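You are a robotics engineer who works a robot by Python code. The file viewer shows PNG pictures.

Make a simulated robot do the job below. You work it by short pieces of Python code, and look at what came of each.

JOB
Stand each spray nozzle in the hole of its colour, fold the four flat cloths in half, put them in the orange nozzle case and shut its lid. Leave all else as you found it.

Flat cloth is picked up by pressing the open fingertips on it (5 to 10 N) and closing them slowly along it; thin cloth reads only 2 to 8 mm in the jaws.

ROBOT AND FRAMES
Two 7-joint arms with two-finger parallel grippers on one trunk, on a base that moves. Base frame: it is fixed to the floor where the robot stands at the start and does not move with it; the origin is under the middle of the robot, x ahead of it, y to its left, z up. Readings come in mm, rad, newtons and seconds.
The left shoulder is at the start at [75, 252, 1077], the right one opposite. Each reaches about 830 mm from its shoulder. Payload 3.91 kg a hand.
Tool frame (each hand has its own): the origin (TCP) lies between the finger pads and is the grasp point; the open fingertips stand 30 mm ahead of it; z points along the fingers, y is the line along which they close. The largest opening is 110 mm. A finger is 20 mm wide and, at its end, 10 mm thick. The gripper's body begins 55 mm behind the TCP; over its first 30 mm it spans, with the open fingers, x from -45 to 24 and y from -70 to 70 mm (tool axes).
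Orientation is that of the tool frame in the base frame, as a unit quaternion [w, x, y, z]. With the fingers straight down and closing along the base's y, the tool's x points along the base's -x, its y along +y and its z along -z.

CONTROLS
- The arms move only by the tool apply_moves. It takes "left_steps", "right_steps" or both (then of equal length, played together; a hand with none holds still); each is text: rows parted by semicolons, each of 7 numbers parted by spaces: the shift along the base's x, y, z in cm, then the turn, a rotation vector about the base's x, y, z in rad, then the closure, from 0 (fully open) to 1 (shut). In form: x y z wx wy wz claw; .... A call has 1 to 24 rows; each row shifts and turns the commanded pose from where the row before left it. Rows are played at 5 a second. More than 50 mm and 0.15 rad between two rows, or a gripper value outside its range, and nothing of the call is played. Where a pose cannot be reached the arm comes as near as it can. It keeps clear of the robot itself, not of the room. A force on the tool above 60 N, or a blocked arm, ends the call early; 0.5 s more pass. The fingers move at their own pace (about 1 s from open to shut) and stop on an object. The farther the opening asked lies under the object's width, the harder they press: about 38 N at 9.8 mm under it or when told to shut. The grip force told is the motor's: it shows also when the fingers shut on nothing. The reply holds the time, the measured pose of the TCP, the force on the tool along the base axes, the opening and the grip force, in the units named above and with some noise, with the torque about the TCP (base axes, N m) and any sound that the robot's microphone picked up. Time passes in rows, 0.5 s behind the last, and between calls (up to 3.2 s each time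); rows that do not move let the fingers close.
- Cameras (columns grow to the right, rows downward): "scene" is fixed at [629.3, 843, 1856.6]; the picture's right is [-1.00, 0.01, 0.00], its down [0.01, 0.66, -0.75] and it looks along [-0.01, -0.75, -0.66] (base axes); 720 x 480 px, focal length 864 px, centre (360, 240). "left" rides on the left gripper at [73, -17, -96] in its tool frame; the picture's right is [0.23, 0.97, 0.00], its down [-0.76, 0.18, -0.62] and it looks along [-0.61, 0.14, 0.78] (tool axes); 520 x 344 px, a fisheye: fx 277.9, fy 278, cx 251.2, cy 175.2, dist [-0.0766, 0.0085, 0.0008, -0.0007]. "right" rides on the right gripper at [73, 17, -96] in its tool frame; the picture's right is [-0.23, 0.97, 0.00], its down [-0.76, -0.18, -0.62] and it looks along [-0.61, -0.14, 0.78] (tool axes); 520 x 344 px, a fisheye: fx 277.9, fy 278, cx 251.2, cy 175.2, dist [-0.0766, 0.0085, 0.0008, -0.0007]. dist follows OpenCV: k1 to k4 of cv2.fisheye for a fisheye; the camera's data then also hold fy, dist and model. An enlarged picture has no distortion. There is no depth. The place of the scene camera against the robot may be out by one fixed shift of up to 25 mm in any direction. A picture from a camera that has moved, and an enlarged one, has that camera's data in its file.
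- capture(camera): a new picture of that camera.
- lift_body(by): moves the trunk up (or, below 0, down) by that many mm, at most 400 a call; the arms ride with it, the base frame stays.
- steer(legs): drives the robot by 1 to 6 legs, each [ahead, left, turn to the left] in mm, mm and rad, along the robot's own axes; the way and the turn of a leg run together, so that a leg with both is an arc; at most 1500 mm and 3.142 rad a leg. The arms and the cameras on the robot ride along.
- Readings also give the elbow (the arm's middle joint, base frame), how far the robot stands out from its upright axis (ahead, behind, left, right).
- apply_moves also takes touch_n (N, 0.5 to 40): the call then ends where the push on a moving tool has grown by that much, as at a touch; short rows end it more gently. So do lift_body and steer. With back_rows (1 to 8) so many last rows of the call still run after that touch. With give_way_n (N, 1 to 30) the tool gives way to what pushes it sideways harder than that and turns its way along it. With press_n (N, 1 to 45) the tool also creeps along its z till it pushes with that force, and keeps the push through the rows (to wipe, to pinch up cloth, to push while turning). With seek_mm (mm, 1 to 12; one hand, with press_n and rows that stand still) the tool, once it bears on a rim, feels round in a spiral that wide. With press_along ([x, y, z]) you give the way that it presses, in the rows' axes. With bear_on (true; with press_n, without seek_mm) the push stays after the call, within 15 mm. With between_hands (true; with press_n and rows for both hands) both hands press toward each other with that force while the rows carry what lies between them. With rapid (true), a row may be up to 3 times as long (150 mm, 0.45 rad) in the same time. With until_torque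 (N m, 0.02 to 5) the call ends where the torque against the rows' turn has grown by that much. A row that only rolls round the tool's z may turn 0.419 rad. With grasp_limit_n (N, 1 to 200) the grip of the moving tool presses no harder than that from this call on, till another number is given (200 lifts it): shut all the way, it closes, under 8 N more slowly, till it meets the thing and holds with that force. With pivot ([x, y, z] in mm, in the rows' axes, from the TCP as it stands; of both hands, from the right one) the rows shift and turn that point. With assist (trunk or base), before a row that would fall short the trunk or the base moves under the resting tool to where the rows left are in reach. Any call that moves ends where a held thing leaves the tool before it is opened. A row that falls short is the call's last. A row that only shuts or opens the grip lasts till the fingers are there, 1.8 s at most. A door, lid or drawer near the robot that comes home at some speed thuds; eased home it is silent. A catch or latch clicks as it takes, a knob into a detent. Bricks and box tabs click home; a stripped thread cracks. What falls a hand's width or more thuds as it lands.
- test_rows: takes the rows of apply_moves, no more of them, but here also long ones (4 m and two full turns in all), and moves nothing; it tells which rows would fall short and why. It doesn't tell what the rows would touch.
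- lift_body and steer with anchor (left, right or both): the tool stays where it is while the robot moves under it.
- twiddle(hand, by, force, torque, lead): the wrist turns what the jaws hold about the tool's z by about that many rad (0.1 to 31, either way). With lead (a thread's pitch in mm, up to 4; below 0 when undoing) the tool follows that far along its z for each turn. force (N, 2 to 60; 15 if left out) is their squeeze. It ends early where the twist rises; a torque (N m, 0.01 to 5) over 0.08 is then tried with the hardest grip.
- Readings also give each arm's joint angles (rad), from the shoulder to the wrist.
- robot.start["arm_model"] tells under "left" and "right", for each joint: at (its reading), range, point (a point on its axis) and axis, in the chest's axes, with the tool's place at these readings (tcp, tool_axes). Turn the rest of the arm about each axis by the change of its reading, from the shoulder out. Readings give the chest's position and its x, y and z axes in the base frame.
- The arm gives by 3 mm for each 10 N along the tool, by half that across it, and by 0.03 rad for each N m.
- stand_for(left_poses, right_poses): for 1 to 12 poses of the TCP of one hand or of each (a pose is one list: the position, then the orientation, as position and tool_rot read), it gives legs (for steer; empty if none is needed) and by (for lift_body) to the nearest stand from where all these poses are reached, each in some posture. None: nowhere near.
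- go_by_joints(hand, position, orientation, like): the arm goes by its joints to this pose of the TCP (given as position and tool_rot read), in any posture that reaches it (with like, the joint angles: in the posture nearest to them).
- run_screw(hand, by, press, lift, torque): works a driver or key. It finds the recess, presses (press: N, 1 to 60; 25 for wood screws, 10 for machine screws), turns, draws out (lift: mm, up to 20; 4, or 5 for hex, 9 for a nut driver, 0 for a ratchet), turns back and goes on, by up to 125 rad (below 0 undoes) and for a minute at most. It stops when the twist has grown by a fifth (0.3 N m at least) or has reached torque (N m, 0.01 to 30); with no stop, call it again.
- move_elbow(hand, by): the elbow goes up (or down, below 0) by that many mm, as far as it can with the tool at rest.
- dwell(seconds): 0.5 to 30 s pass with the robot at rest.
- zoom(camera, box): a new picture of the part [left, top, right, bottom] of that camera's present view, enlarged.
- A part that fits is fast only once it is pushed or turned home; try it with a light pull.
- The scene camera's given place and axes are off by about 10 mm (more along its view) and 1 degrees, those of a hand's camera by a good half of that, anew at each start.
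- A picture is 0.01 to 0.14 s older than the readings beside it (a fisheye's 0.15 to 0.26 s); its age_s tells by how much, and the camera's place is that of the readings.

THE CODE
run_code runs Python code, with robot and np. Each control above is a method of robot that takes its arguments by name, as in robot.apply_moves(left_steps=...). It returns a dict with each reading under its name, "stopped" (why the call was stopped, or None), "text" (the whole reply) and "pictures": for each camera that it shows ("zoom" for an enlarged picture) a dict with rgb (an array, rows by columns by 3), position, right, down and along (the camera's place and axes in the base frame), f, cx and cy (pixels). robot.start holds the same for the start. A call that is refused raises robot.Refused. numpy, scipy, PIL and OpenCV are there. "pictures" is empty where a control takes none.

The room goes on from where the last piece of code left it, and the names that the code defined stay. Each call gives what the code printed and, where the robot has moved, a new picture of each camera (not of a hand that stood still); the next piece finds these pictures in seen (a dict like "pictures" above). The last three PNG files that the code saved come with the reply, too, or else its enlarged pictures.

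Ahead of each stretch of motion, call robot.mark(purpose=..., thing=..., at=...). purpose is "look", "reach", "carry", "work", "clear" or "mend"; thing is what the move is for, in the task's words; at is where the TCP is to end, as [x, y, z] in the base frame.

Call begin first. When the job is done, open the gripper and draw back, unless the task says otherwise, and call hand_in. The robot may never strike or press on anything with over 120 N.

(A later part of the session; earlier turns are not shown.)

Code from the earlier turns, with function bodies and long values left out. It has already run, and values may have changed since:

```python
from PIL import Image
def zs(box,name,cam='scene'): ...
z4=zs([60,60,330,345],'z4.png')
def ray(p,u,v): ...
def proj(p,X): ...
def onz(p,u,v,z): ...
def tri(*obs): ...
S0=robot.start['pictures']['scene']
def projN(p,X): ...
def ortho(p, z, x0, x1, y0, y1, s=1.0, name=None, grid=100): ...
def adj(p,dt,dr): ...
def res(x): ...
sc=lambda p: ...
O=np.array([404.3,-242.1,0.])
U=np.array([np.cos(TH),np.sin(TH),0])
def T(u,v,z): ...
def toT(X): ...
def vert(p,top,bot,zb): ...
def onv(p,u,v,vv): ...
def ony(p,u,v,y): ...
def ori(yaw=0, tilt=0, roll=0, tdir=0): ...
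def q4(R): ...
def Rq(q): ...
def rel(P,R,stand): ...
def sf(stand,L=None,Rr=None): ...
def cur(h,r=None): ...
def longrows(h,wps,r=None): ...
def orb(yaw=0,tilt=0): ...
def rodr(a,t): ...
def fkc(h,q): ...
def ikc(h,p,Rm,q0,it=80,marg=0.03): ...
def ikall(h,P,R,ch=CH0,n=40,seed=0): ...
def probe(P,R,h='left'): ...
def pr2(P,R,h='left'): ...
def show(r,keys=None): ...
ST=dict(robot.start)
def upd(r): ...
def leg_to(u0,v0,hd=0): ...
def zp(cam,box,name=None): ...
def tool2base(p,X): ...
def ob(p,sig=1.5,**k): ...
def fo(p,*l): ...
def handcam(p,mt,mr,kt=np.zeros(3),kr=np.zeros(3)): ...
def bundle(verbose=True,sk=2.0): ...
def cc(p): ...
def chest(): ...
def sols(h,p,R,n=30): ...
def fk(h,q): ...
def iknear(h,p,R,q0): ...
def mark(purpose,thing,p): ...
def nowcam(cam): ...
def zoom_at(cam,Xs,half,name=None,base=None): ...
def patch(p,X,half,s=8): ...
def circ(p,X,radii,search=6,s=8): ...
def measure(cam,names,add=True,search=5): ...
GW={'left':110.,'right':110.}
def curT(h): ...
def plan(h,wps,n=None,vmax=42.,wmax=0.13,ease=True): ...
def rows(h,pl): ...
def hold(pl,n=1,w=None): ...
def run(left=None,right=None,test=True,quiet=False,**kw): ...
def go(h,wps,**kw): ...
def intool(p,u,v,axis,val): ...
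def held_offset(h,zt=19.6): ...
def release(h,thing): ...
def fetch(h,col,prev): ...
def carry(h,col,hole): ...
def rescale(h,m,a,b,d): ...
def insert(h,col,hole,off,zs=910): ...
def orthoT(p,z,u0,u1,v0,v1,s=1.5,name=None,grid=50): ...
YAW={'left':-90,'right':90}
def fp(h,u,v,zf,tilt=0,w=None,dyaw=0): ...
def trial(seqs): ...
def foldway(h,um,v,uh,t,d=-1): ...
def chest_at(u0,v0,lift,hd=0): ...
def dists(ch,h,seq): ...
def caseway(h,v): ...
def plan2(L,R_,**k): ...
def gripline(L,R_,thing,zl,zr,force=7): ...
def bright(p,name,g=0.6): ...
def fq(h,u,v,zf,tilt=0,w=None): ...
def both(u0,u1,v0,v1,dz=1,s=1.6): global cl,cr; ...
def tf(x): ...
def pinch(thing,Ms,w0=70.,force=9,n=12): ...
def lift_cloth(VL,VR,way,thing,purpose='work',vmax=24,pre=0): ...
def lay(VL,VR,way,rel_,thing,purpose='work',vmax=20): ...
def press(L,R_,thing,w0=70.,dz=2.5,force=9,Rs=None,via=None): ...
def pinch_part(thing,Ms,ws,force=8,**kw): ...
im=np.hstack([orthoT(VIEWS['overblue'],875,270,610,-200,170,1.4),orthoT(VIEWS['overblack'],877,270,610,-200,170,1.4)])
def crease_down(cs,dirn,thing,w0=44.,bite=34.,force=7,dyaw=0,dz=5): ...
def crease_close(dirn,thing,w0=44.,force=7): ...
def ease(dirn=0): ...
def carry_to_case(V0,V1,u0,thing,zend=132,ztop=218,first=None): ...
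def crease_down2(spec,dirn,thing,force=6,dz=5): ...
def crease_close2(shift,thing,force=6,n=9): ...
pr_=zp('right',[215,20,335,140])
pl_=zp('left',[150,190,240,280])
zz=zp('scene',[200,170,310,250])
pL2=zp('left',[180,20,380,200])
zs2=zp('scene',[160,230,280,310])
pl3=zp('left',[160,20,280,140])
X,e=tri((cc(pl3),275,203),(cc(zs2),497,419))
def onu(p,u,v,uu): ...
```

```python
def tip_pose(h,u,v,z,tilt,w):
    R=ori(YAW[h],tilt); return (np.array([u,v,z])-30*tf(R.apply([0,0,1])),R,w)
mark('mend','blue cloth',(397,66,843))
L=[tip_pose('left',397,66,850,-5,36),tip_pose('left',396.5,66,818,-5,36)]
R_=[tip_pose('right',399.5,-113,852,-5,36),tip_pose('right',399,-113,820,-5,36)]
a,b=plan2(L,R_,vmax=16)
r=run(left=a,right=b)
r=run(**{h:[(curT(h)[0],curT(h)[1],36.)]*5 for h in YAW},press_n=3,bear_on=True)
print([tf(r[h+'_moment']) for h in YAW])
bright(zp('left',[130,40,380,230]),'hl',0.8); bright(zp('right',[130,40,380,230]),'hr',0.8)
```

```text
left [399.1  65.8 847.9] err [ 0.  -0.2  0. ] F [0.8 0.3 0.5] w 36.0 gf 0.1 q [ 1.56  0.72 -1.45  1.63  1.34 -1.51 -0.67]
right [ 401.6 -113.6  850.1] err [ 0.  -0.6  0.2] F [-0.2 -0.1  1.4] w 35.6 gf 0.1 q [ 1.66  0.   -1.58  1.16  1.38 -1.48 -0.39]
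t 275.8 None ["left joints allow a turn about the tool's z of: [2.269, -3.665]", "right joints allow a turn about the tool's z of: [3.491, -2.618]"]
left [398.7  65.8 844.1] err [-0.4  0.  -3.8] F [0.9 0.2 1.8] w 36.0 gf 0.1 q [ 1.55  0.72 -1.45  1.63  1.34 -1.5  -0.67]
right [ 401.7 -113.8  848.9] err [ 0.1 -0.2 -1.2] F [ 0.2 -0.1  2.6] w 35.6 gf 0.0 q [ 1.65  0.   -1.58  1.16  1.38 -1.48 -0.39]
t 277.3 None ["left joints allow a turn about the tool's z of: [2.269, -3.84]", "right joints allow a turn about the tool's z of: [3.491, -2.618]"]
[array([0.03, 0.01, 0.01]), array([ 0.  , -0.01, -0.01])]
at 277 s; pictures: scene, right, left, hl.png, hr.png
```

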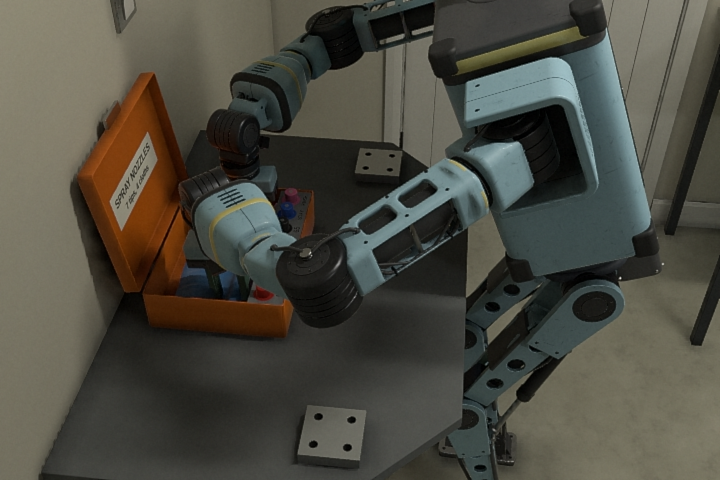

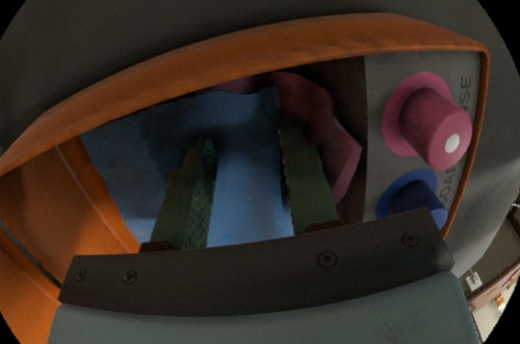

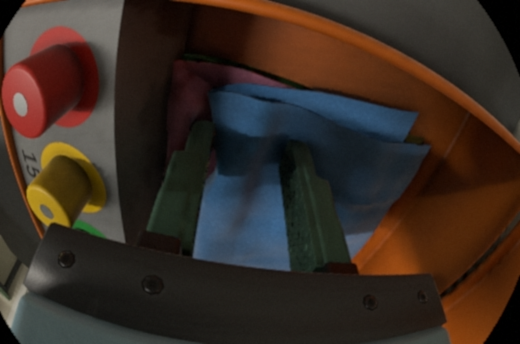

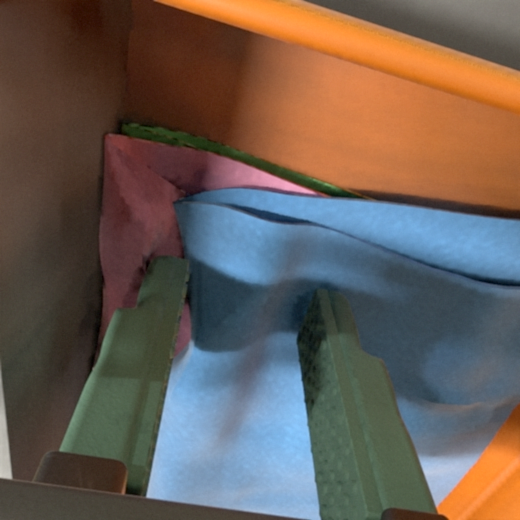

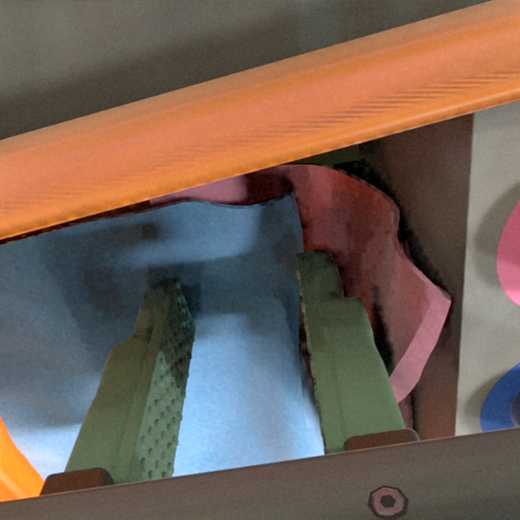

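```python
pls={}
for h in YAW:
    p,R=curT(h); ws=[32,28,24,20,16,12,0,0]
    pls[h]=[(p+[16*min(1,(36-max(w-3,3))/33),0,0.8*min(1,(36-w)/36)],R,float(w)) for w in ws]
r=run(**pls)
bright(zp('left',[130,40,380,230]),'hl',0.8); bright(zp('right',[130,40,380,230]),'hr',0.8)
```

```text
left [414.5  65.  845.2] err [-0.2 -0.8  0.3] F [ 0.1 -0.9  0.3] w 2.8 gf 37.9 q [ 1.56  0.68 -1.44  1.55  1.34 -1.5  -0.71]
right [ 417.9 -113.7  850.3] err [0.2 0.  0.6] F [-0.8  1.1  1.5] w 3.6 gf 4.0 q [ 1.66 -0.03 -1.57  1.07  1.39 -1.48 -0.46]
t 279.2 None ["left joints allow a turn about the tool's z of: [2.269, -4.014]", "right joints allow a turn about the tool's z of: [3.491, -2.443]"]
at 279 s; pictures: scene, right, left, hl.png, hr.png
```

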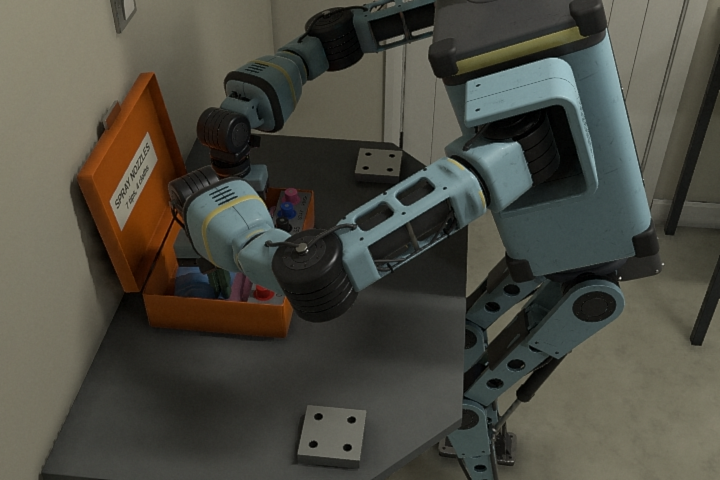

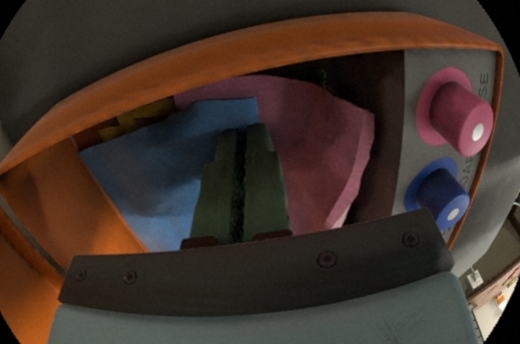

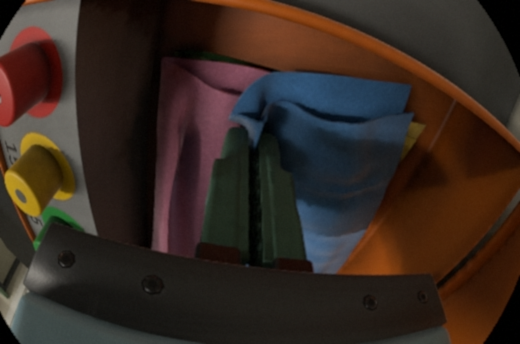

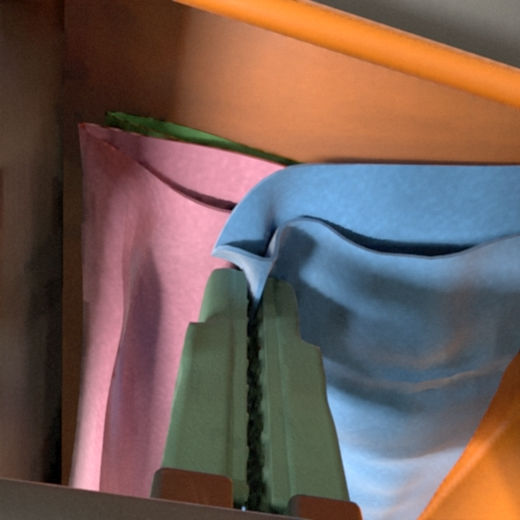

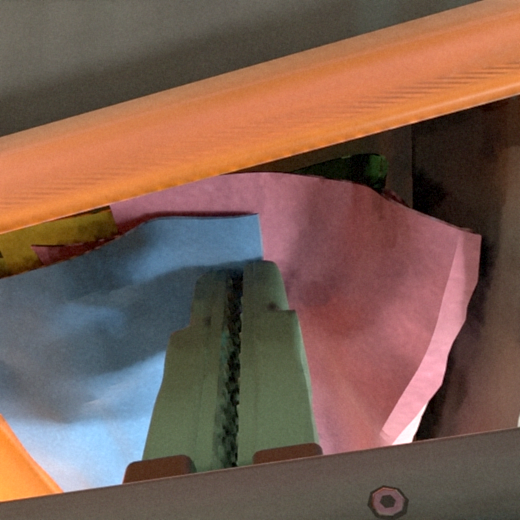

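```python
pr_=zp('right',[60,60,390,240]); bright(pr_,'hr',0.7)
ph=zp('right',[130,40,380,230])
for n,(u,v,z) in dict(pink_top=(110,203,815),pink_bot=(33,245,810),blue_crease=(259,213,822),pink_crease=(481,235,850),green_crease=(386,155,808)).items(): print(n,toT(onz(cc(ph),u,v,z)))
bright(zp('right',[205,90,285,170]),'hr2',0.7)
both(330,540,-190,160,16)
```

```text
pink_top [ 445.29 -149.92  815.  ]
pink_bot [ 473.91 -142.33  810.  ]
blue_crease [ 405.42 -139.03  822.  ]
pink_crease [ 357.12 -131.69  850.  ]
green_crease [ 365.41 -140.85  808.  ]
at 279 s; pictures: hr.png, hr2.png, o1.png
```

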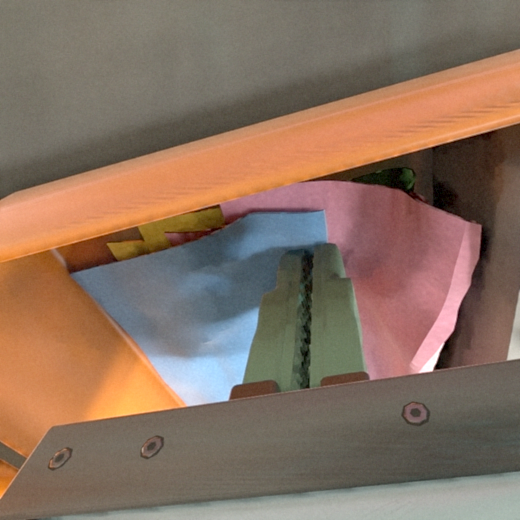

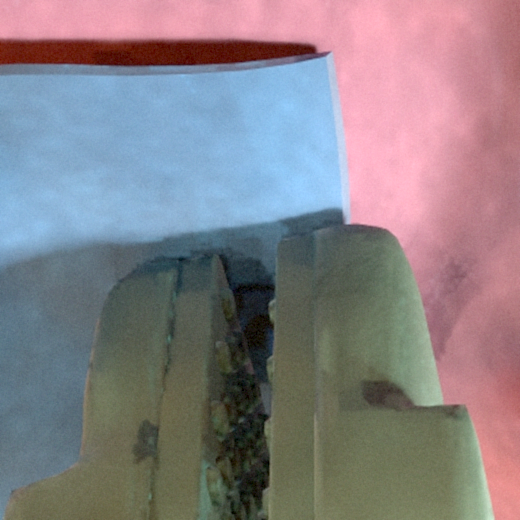

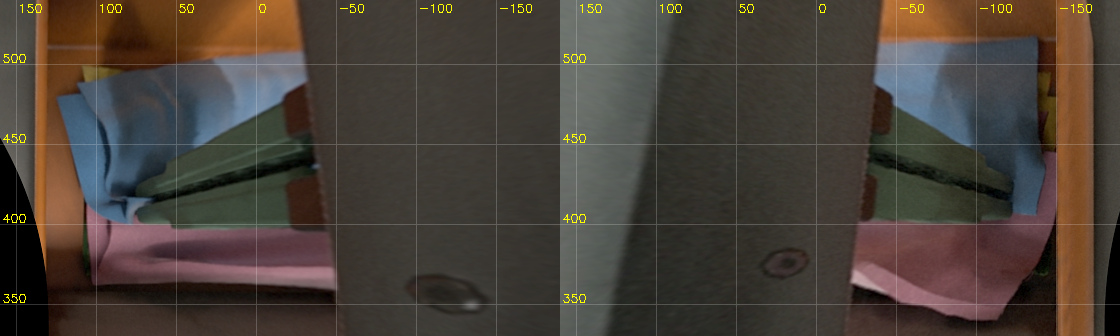

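```python
mark('clear','blue cloth',(410,66,945))
GW['left']=GW['right']=0.
L=[tip_pose('left',410,65,820,0,0),tip_pose('left',407,65,822,5,0),tip_pose('left',405,65,823,8,18),tip_pose('left',401,65,826,6,34),tip_pose('left',399,65,842,3,38),tip_pose('left',402,65,875,0,40),tip_pose('left',408,65,915,0,44)]
p,R=curT('right')
R_=[(p,R,0.),(p,R,0.),(p+[0,0,1],R,14.),(p+[0,0,9],R,16.),tip_pose('right',414,-113,845,-2,20),tip_pose('right',413,-113,878,0,34),tip_pose('right',412,-113,917,0,44)]
r=run(left=hold(L,2),right=hold(R_,2))
both(290,560,-190,160,16); bright(zp('right',[130,20,330,200]),'hr',0.8); bright(zp('left',[180,20,380,200]),'hl2',0.8)
```

```text
left [408.2  65.5 944.4] err [ 0.2  0.5 -0.6] F [ 0.6 -0.3 -0.2] w 44.0 gf 0.0 q [ 1.7   0.77 -1.38  1.76  1.4  -1.62 -0.61]
right [ 411.9 -113.5  946.3] err [-0.1 -0.5 -0.7] F [-0.4  0.   0. ] w 44.0 gf 0.0 q [ 1.8   0.04 -1.51  1.3   1.41 -1.58 -0.31]
t 281.2 None ["left joints allow a turn about the tool's z of: [2.269, -3.665]", "right joints allow a turn about the tool's z of: [3.316, -2.618]"]
at 281 s; pictures: scene, right, left, o1.png, hr.png, hl2.png
```

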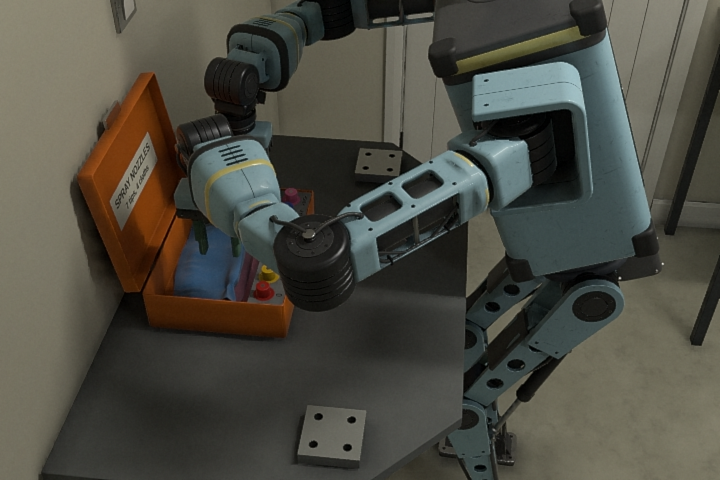

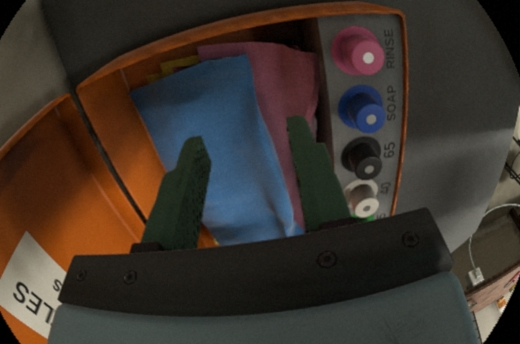

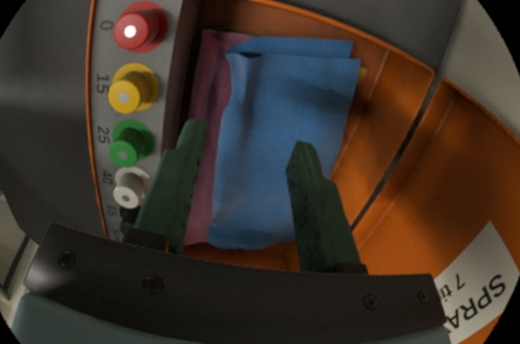

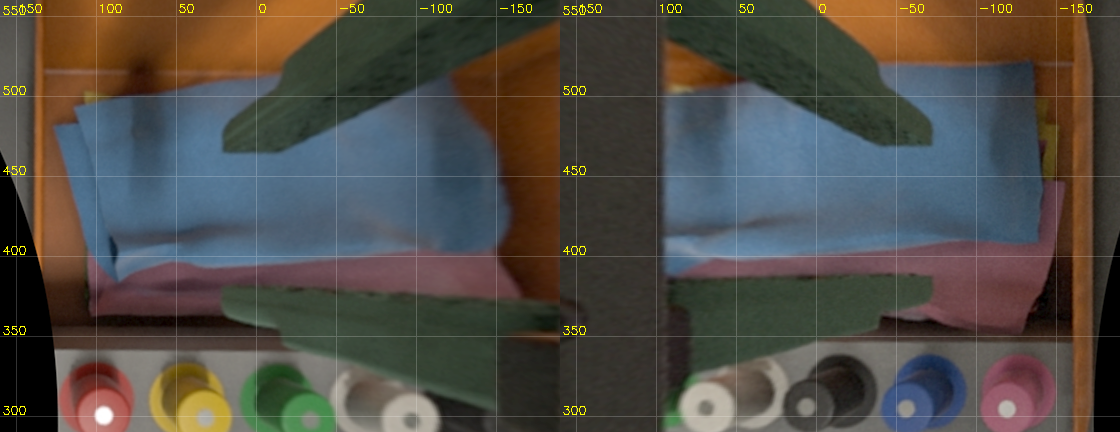

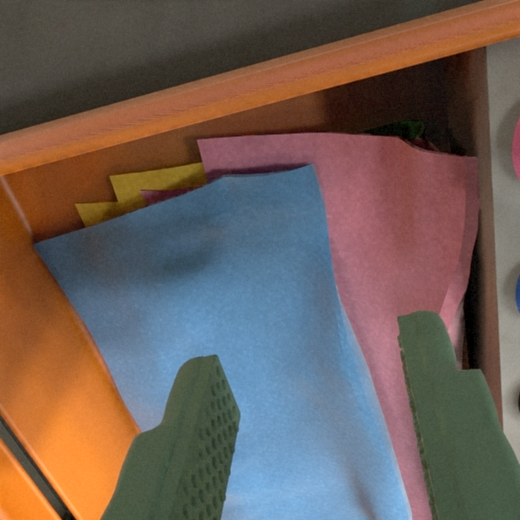

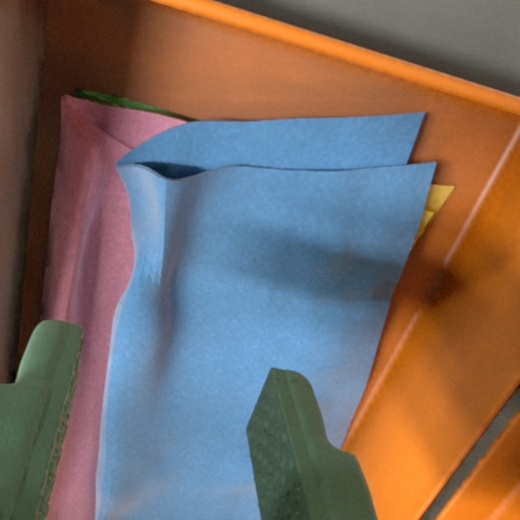

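```python
HG=np.array([528.5,877.5]); A0=np.radians(98.)
def lidpt(th,a=248.,n=22.2):  # th: opening angle, 0 = shut
    return HG+a*np.array([-np.cos(th),np.sin(th)])+n*np.array([np.sin(th),np.cos(th)])
print(lidpt(A0),lidpt(0))
def lidpose(th,tilt,v=-14.,du=0.,back=0.,w=None,depth=3.,a=248.,n=22.2):
    u,z=lidpt(th,a,n); R=ori(0,tilt); zt=tf(R.apply([0,0,1]))
    return (np.array([u+du,v,z])-(30-depth+back)*zt,R,w)
for du,t0,t1 in((0,60,15),(60,45,50),(95,45,65),(95,55,60),(130,55,65)):
    seq=[lidpose(A0,t0,du=du,back=70)]+[lidpose(A0*(1-s),t0+(t1-t0)*s,du=du) for s in np.linspace(0,1,8)]
    print(du,t0,t1,trial({'left':seq,'right':[(np.array([300+du,-380,980.]),ori(45),None)]*len(seq)})[:260])
```

```text
[ 585. 1120.] [280.5 899.7]
0 60 15 every row is in reach
60 45 50 every row is in reach
95 45 65 every row is in reach
95 55 60 every row is in reach
130 55 65 every row is in reach
at 281 s; pictures: scene
```

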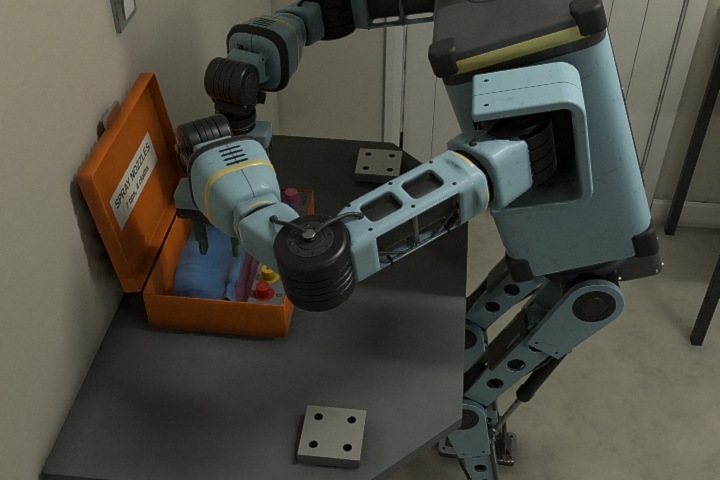

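```python
pre=lidpose(A0,52,back=65,w=88)
mark('reach','lid of the orange nozzle case',pre[0])
r=upd(robot.steer(legs=[[-90.,0.,0.]])); show(r)
L=[(np.array([350,50,1040.]),ori(-50,20),60),(np.array([430,5,1150.]),ori(-12,42),88),pre]
R_=[(np.array([290,-210,975.]),ori(70),50),(np.array([170,-400,980.]),ori(20),70)]
a,b=plan2(L,R_)
r=run(left=hold(a,2),right=hold(b,2))
pl_=zp('left',[140,30,380,230]); bright(pl_,'hl',0.9); zz=zp('scene',[70,40,190,160]); bright(zz,'s',0.9); zc=zp('scene',[150,170,330,320]); bright(zc,'s2',0.9)
```

```text
left T [316.2  65.5 944.9] F [0.4, 0.0, -0.3] M [0.02, 0.07, 0.01] w 44.0 gf 0.0 q [1.7, 0.768, -1.379, 1.758, 1.396, -1.62, -0.611]
right T [ 320.4 -113.1  946.9] F [-0.5, 0.3, -0.1] M [-0.04, -0.04, -0.01] w 44.0 gf 0.1 q [1.805, 0.044, -1.508, 1.302, 1.414, -1.583, -0.312]
t 282.7 stopped None base [199.3, -378.2, -0.135] chest [230.3, -381.9, 1190.7]
left [ 513.9  -14.  1176.6] err [ 1.4 -0.  -0. ] F [ 0.3 -0.3 -0.2] w 88.0 gf 0.0 q [ 1.91  0.43 -1.16  1.44  0.75 -1.39  0.89]
right [ 170.4 -399.4  980.2] err [0.4 0.6 0.2] F [-0.6  0.2  0.2] w 68.8 gf 0.1 q [ 1.73  1.04 -1.36  2.35  1.49 -1.66  0.95]
t 286.6 None ["left joints allow a turn about the tool's z of: [4.189, -2.967]", "right joints allow a turn about the tool's z of: [1.92, -3.84]"]
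at 287 s; pictures: scene, right, left, hl.png, s.png, s2.png
```

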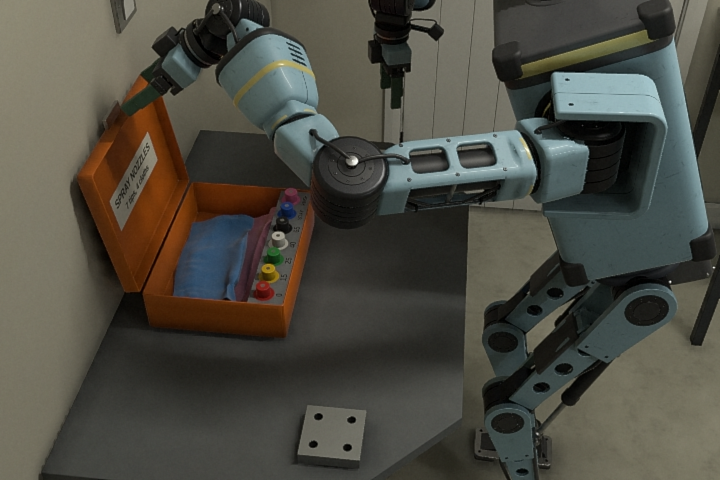

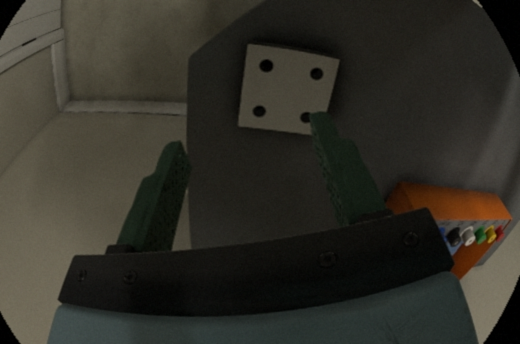

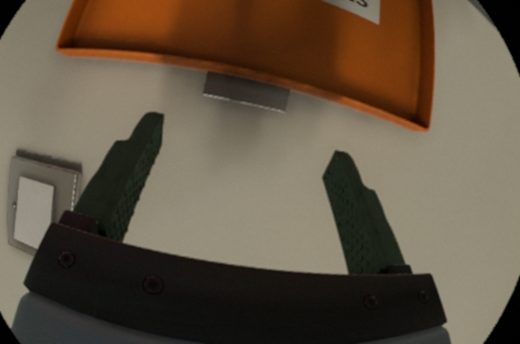

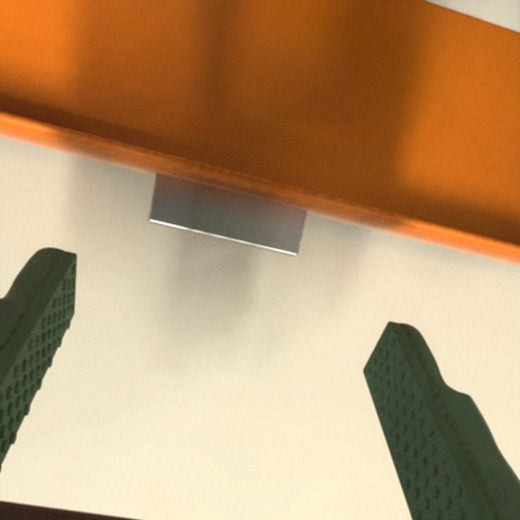

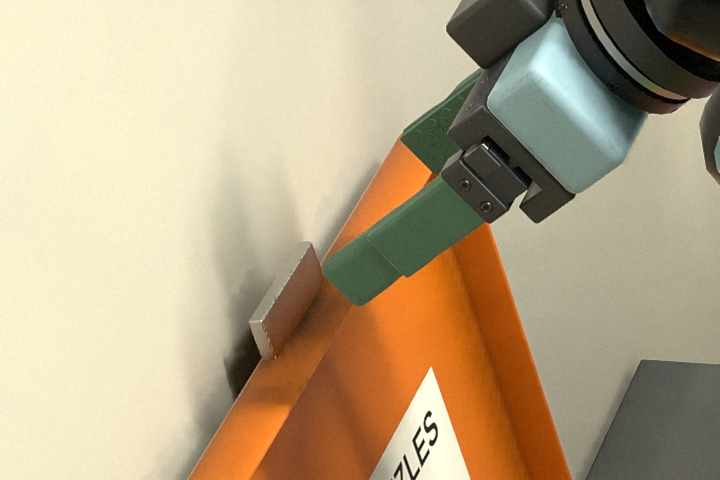

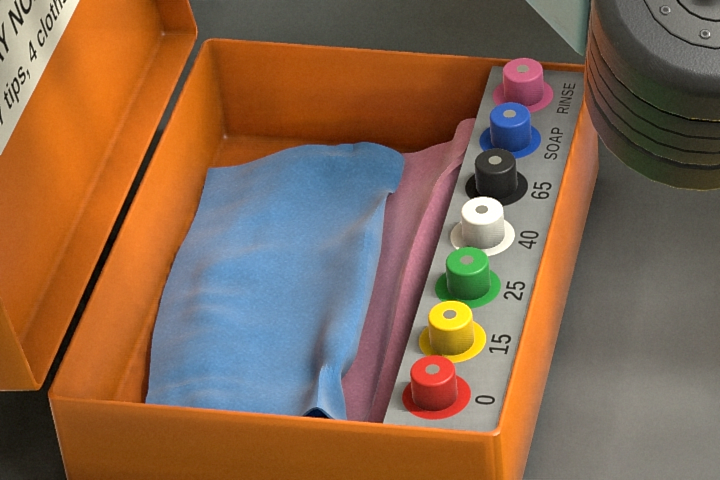

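```python
A_,e1=tri((cc(pl_),298,254),(cc(zz),263,321)); B_,e2=tri((cc(pl_),150,218),(cc(zz),312,242))
print(toT(A_),e1,toT(B_),e2,np.linalg.norm(A_-B_))
for X in([-10,44,30],[10,44,30],[-10,54,28],[10,54,28]): print(X,proj(cc(zz),tool2base(pl_,X)).round(),toT(tool2base(pl_,X)))
lw=nowcam('left')
for n,(u,v),(us,vs) in(('rimL',(429,130),(156,195)),('rimR',(57,50),(259,21))):
    X,e=tri((cc(lw),u,v),(cc(z4),us,vs)); print(n,toT(X),e)
print('cam',toT(cc(pl_)['position']))
```

```text
[ 583.82   12.54 1124.07] [0.5, 0.5] [ 583.78  -45.96 1123.72] [1.1, 1.1] 58.49536945174641
[-10, 44, 30] [329. 260.] [ 543.7    29.94 1166.01]
[10, 44, 30] [368. 297.] [ 531.34   30.   1150.29]
[-10, 54, 28] [324. 271.] [ 542.15   39.94 1167.27]
[10, 54, 28] [363. 309.] [ 529.79   40.   1151.54]
rimL [ 564.76  134.13 1107.34] [0.2, 0.2]
rimR [ 564.38 -168.04 1107.27] [1.1, 1.1]
cam [ 400.05  -30.34 1172.81]
at 287 s; pictures: none, as the robot has not moved
```

```python
s1=zp('scene',[95,0,155,40]); bright(s1,'s',0.9); s2=zp('left',[0,135,100,235]); bright(s2,'hl',0.9)
```

```text
at 287 s; pictures: s.png, hl.png
```

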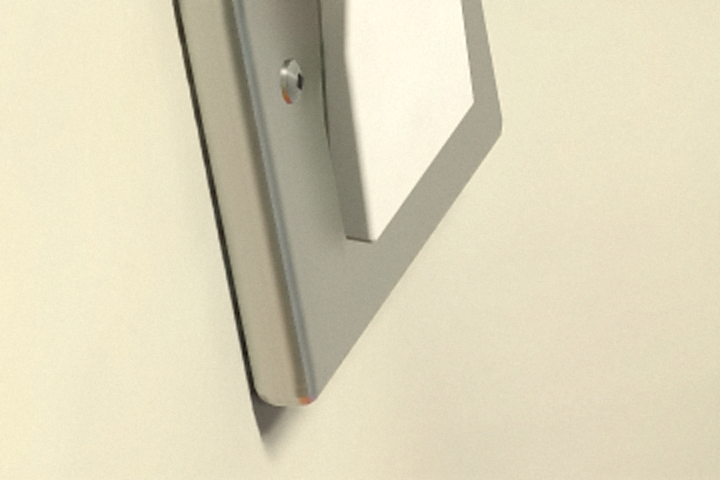

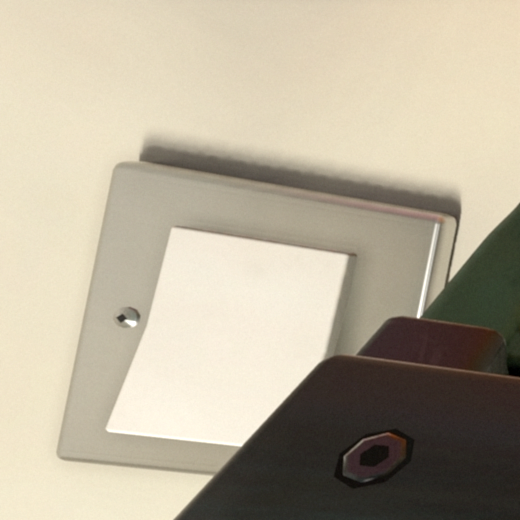

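```python
for n,a_,b_ in(('front corner',(310,402),(438,218)),('wall corner',(256,402),(460,218)),('far front corner',(503,135),(114,163)),('rocker',(473,103),(172,227))):
    X,e=tri((cc(s1),*a_),(cc(s2),*b_)); print(n,toT(X),e)
```

```text
front corner [ 596.75 -137.24 1195.2 ] [0.8, 0.8]
wall corner [ 603.9  -135.28 1195.25] [1.3, 1.3]
far front corner [ 596.23 -220.87 1194.84] [0.4, 0.4]
rocker [ 591.71 -200.45 1209.43] [0.7, 0.7]
at 287 s; pictures: none, as the robot has not moved
```

```python
VT=-16.7
def grip_pose(u,z,tilt,w=None,back=0.,depth=3.5):
    R=ori(0,tilt); return (np.array([u,VT,z])-(30-depth+back)*tf(R.apply([0,0,1])),R,w)
G0=(587.,1119.)
g=grip_pose(*G0,52,80.)
mark('reach','lid of the orange nozzle case',g[0])
pl=plan('left',[grip_pose(*G0,52,80.,back=25),g],vmax=14)
r=run(left=pl)
r=run(left=[(*curT('left'),0.)]*2,grasp_limit_n=20)
bright(zp('left',[130,60,390,230]),'hl',0.9); bright(zp('scene',[70,60,170,150]),'s',0.9)
```

```text
left [ 565.4  -16.8 1134.6] err [-0.7 -0.1 -0.7] F [ 0.2  0.1 -0.5] w 80.0 gf 0.0 q [ 1.86  0.34 -1.17  1.19  0.7  -1.22  0.81]
t 288.3 None ["left joints allow a turn about the tool's z of: [4.189, -2.967]"]
left [ 565.3  -17.6 1134.5] err [-0.1 -0.8 -0.1] F [ 0.9 -1.9 -0.3] w 60.0 gf 17.3 q [ 1.86  0.34 -1.17  1.19  0.7  -1.22  0.81]
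t 289.8 None ["left joints allow a turn about the tool's z of: [4.189, -2.967]"]
at 290 s; pictures: scene, left, hl.png, s.png
```

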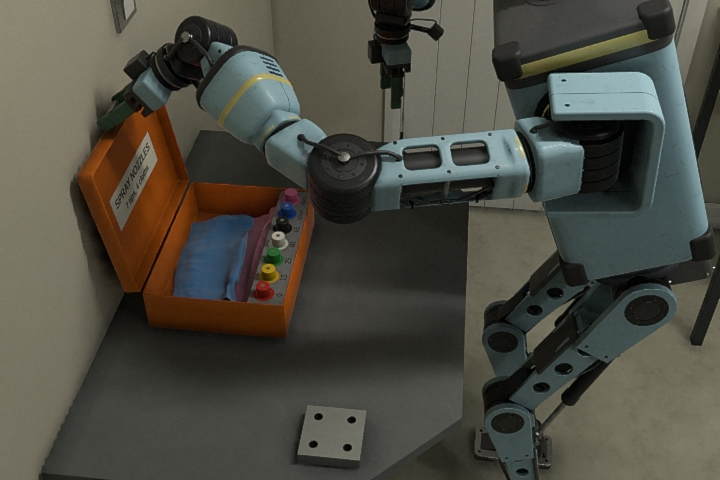

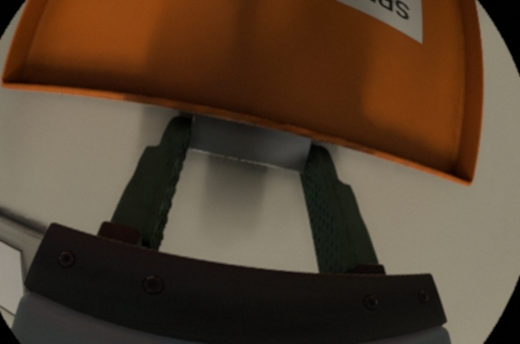

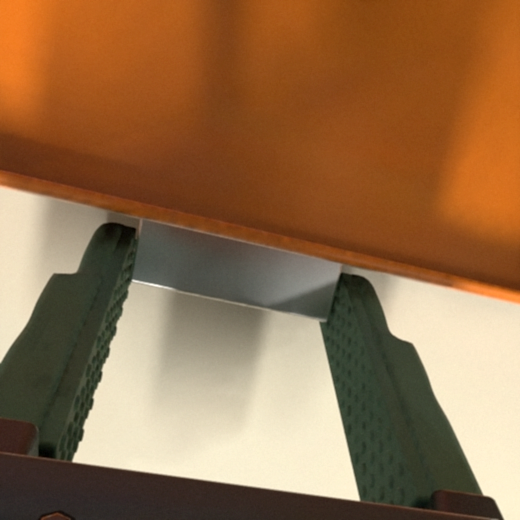

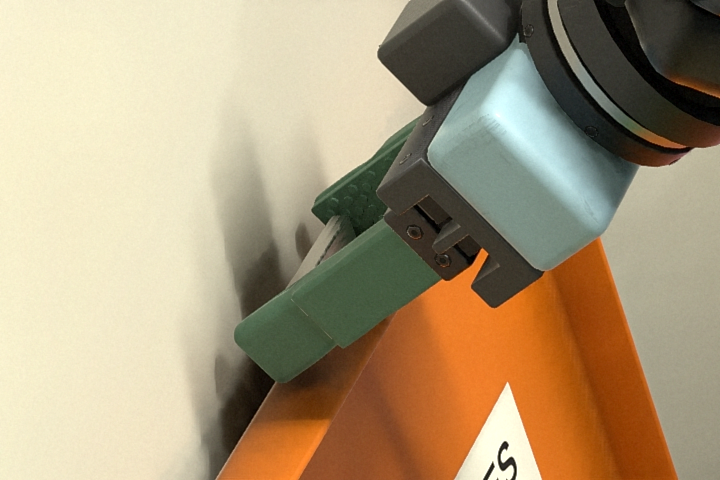

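```python
VT=-17.8; GW['left']=0.
p,R=curT('left'); gp=(p+26.5*tf(R.apply([0,0,1])))[[0,2]]
H0=np.array([531.5,874.5]); H1=np.array([528.5,875.5]); d=gp-H0
la=d@[-np.cos(A0),np.sin(A0)]; ln=d@[np.sin(A0),np.cos(A0)]; print(gp,la,ln)
ADJ=np.zeros(2)
def arc(deg):
    th=np.radians(deg); s=1-deg/98.; H=H0+(H1-H0)*s+ADJ
    u,z=H+la*np.array([-np.cos(th),np.sin(th)])+ln*np.array([np.sin(th),np.cos(th)])
    return grip_pose(u,z,52+10*s,0.)
mark('work','lid of the orange nozzle case',arc(0)[0])
r=run(left=[arc(a) for a in(97,95,92,88,83,78,73,69,66)])
print(tf(r['left_moment']))
bright(zp('left',[130,60,390,230]),'hl',0.9)
```

```text
[ 586.34 1118.32] 249.07790342113861 20.369457202566146
left [ 425.6  -17.4 1126.8] err [-0.5  0.4  1. ] F [-1.  -1.9  2. ] w 60.0 gf 17.1 q [ 1.77  0.59 -1.19  1.9   0.61 -1.51  1.14]
t 292.0 None ["left joints allow a turn about the tool's z of: [4.887, -2.967]"]
[-0.03 -0.2  -0.14]
at 292 s; pictures: scene, left, hl.png
```

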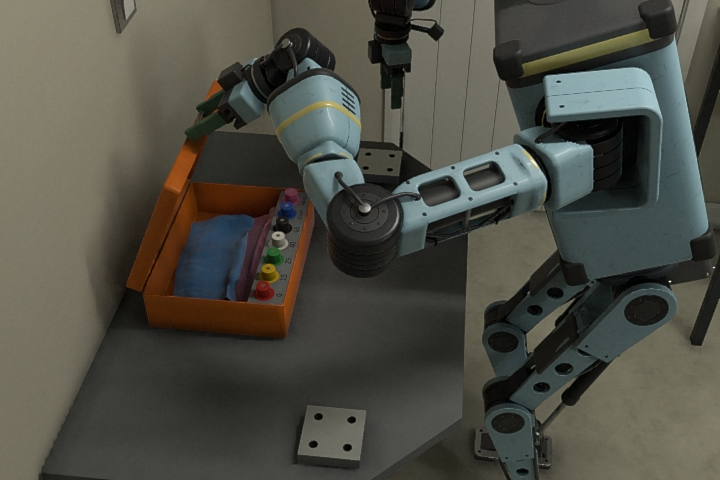

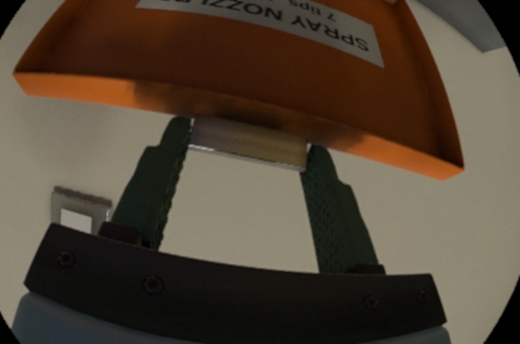

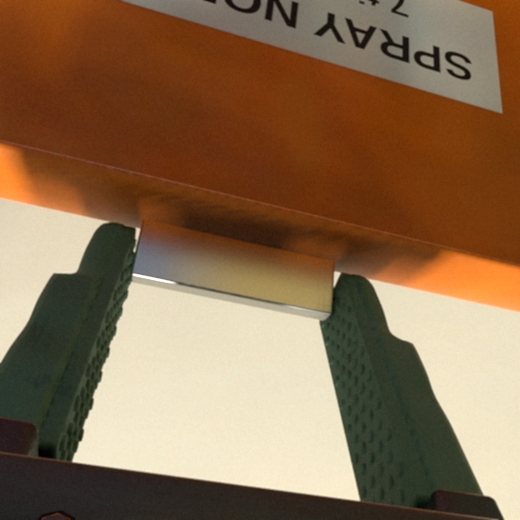

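```python
VT=-18.3
r=run(left=[arc(a) for a in(63,58,52,46,40,34,28,23,19,16)])
print(tf(r['left_moment']))
bright(zp('left',[130,60,390,230]),'hl',0.9); bright(zp('scene',[130,150,340,345]),'s',0.9)
```

```text
left [270.7 -17.3 975.2] err [-1.4  1.  -1.5] F [-3.   0.7 -0.8] w 59.6 gf 16.8 q [ 1.43  0.73 -1.49  2.41  0.06 -1.68  1.51]
t 294.4 None ["left joints allow a turn about the tool's z of: [5.585, -2.793]"]
[-0.02 -0.05 -0.12]
at 294 s; pictures: scene, left, hl.png, s.png
```

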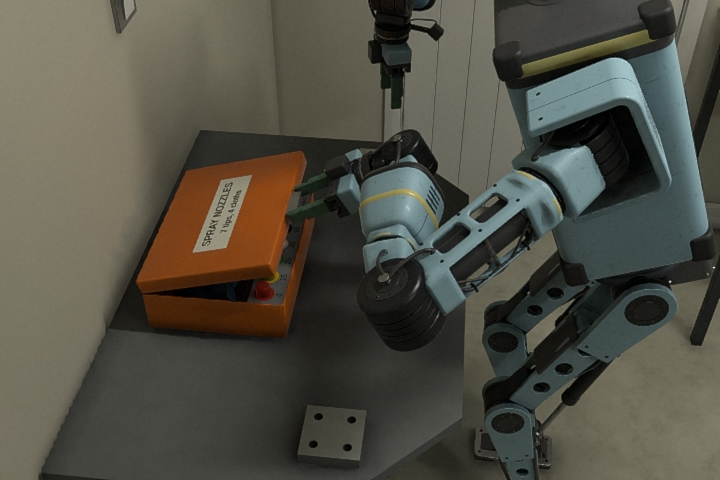

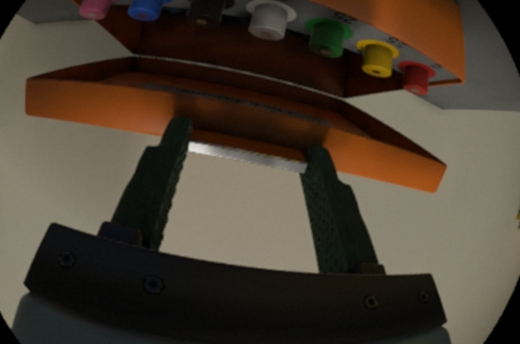

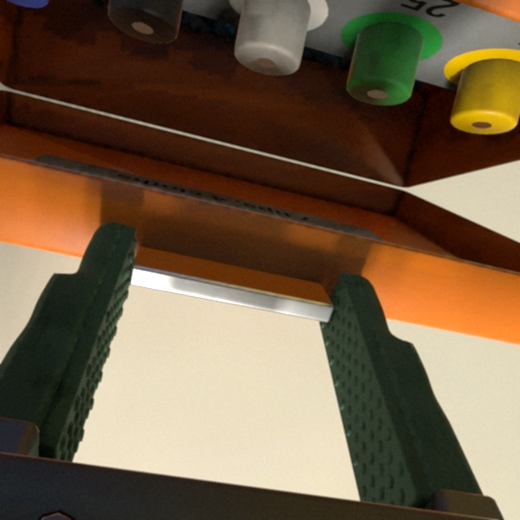

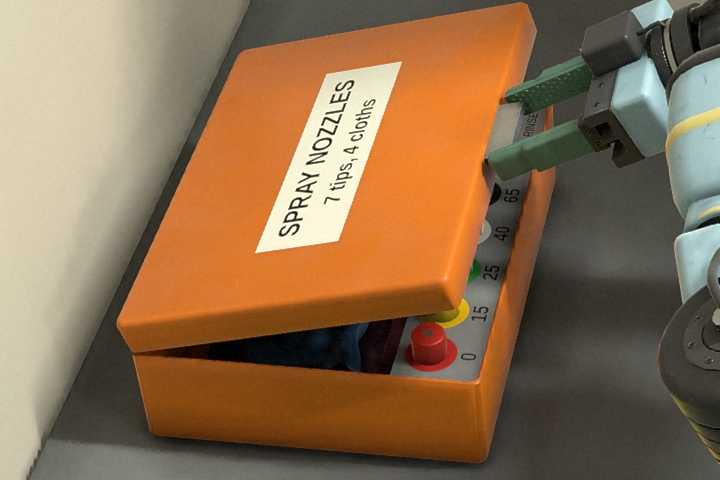

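```python
ADJ=np.array([-2.,0.]); VT=-17.8
r=run(left=[arc(a) for a in(12,8,5,3,1.5,0,-1.2)],touch_n=8)
print(r['text'])
bright(zp('left',[60,30,460,230]),'hl',0.9); bright(zp('scene',[130,150,340,345]),'s',0.9)
```

```text
left [254.6 -17.2 906.6] err [1.  0.6 3.5] F [-3.1  3.3  5.9] w 60.0 gf 19.8 q [ 1.29  0.73 -1.62  2.32 -0.22 -1.59  1.6 ]
t 297.7 None ["left joints allow a turn about the tool's z of: [5.411, -2.618]"]
time: 297.7
left_position: [654.0, -294.6, 906.6]
left_tool_rot: [0.52, 0.061, 0.851, -0.036]
left_force: [-2.6, 3.7, 5.9]
left_moment: [0.01, -0.13, -0.18]
left_gripper_width: 60.0
left_finger_force: 19.8
left_joint angles: [1.286, 0.731, -1.623, 2.321, -0.223, -1.592, 1.6]
left_elbow: [517.9, 35.1, 1017.9]
right_position: [516.9, -661.8, 980.5]
right_tool_rot: [0.002, -0.104, 0.995, -0.002]
right_force: [-0.8, -0.2, 0.3]
right_moment: [0.03, -0.1, -0.01]
right_gripper_width: 68.8
right_finger_force: 0.0
right_joint angles: [1.724, 1.044, -1.368, 2.351, 1.491, -1.656, 0.948]
right_elbow: [366.9, -929.9, 1147.2]
left joints allow a turn about the tool's z of: [5.411, -2.618]
trunk travel left (down, up): [-442.0, 72.0]
robot x, y, heading: [198.9, -378.2, -0.135]
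stands out: [470.0, 280.0, 520.0, 590.0]
chest position: [230.0, -381.9, 1191.4]
chest axes: [[0.9211, -0.1241, -0.3691], [0.1335, 0.991, -0.0001], [0.3658, -0.0491, 0.9294]]
at 298 s; pictures: scene, left, hl.png, s.png
```

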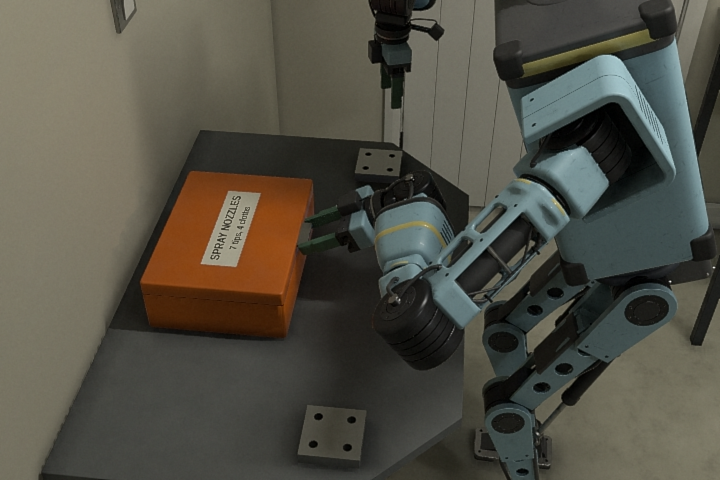

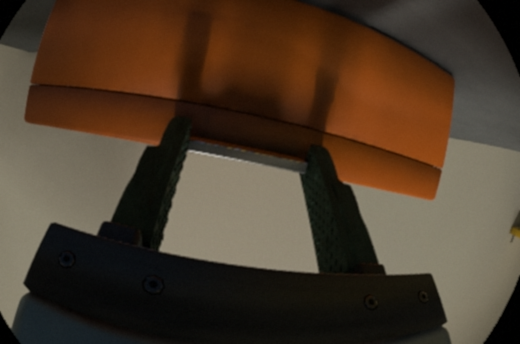

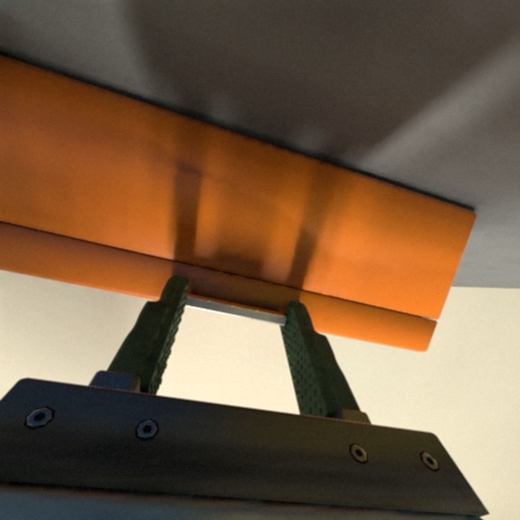

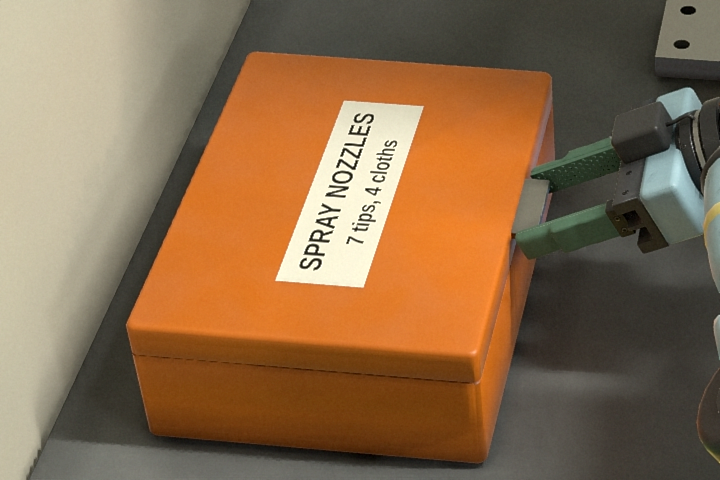

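```python
a=zp('scene',[255,285,305,325]); bright(a,'s',0.9); b=zp('scene',[130,272,180,312]); bright(b,'s2',0.9); c=zp('left',[215,95,295,175]); bright(c,'hl',0.8)
```

```text
at 298 s; pictures: s.png, s2.png, hl.png
```

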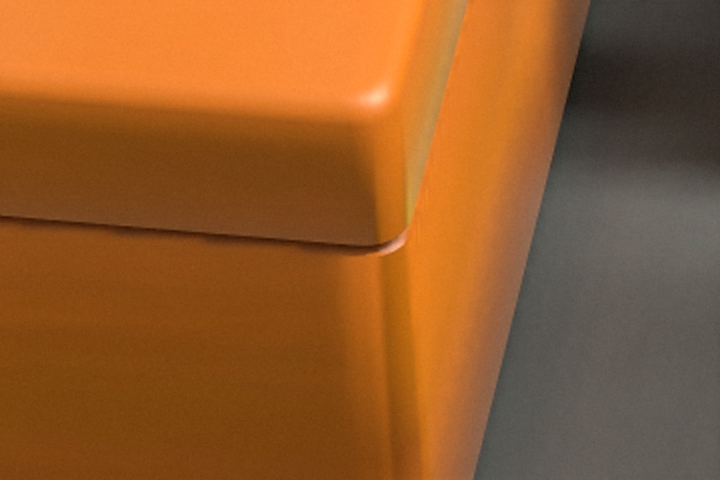

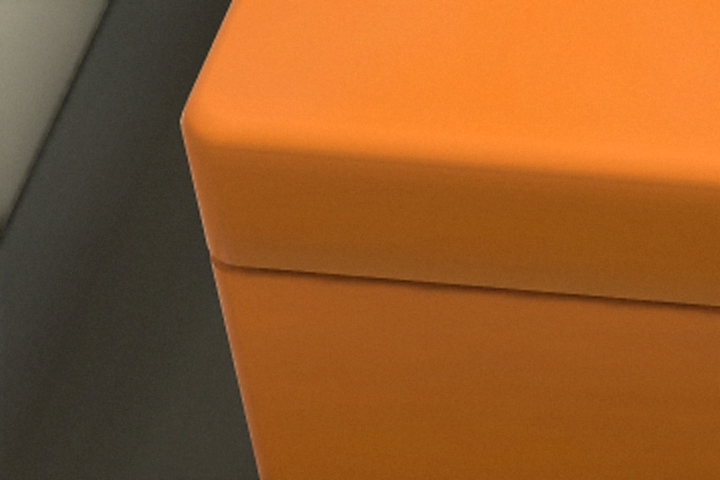

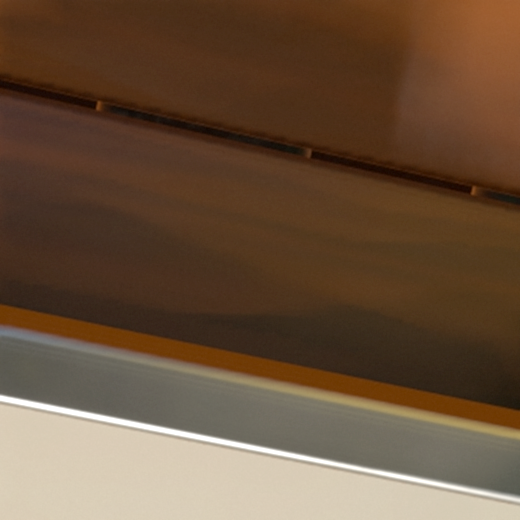

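```python
p,R=curT('left'); zt=tf(R.apply([0,0,1]))
end=(np.array([170,190,1000.]),ori(0,10),100.)
mark('clear','lid of the orange nozzle case',end[0])
pl=[(p+[-1,0,3],R,60.),(p+[-1,0,3],R,86.),(p+[0,0,3]-14*zt,R,90.)]
sv=dict(ST); ST['left_position']=T(*pl[-1][0]); GW['left']=90.
pl+=plan('left',[(p+[-35,25,35],ori(0,48),100.),end]); ST.update(sv)
r=run(left=pl,grasp_limit_n=200)
r=upd(robot.dwell(seconds=1.5)); show(r)
a=zp('scene',[120,150,340,345]); bright(a,'s',0.9)
f=nowcam('scene')
im=np.vstack([orthoT(S0,815,100,620,-480,460,0.9,grid=0),orthoT(f,815,100,620,-480,460,0.9,grid=0)]); Image.fromarray(im).save('o1.png')
```

```text
Traceback (most recent call last):
  File "code114", line 8, in <module>
    r=run(left=pl,grasp_limit_n=200)
  File "code22", line 35, in run
    if 'every row is in reach' not in t: raise RuntimeError(t)
                                         ^^^^^^^^^^^^^^^^^^^^^
RuntimeError: left hand would fall short: row 7, 8, 9, 10, 11, 12 (row 7: joint 4 at its end (1 is at the shoulder); short by 25.0 mm and 0.122 rad; another posture of the arm reaches the last pose; with assist the robot looks for a place from which the rows are in reach)
at 298 s; pictures: scene
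```

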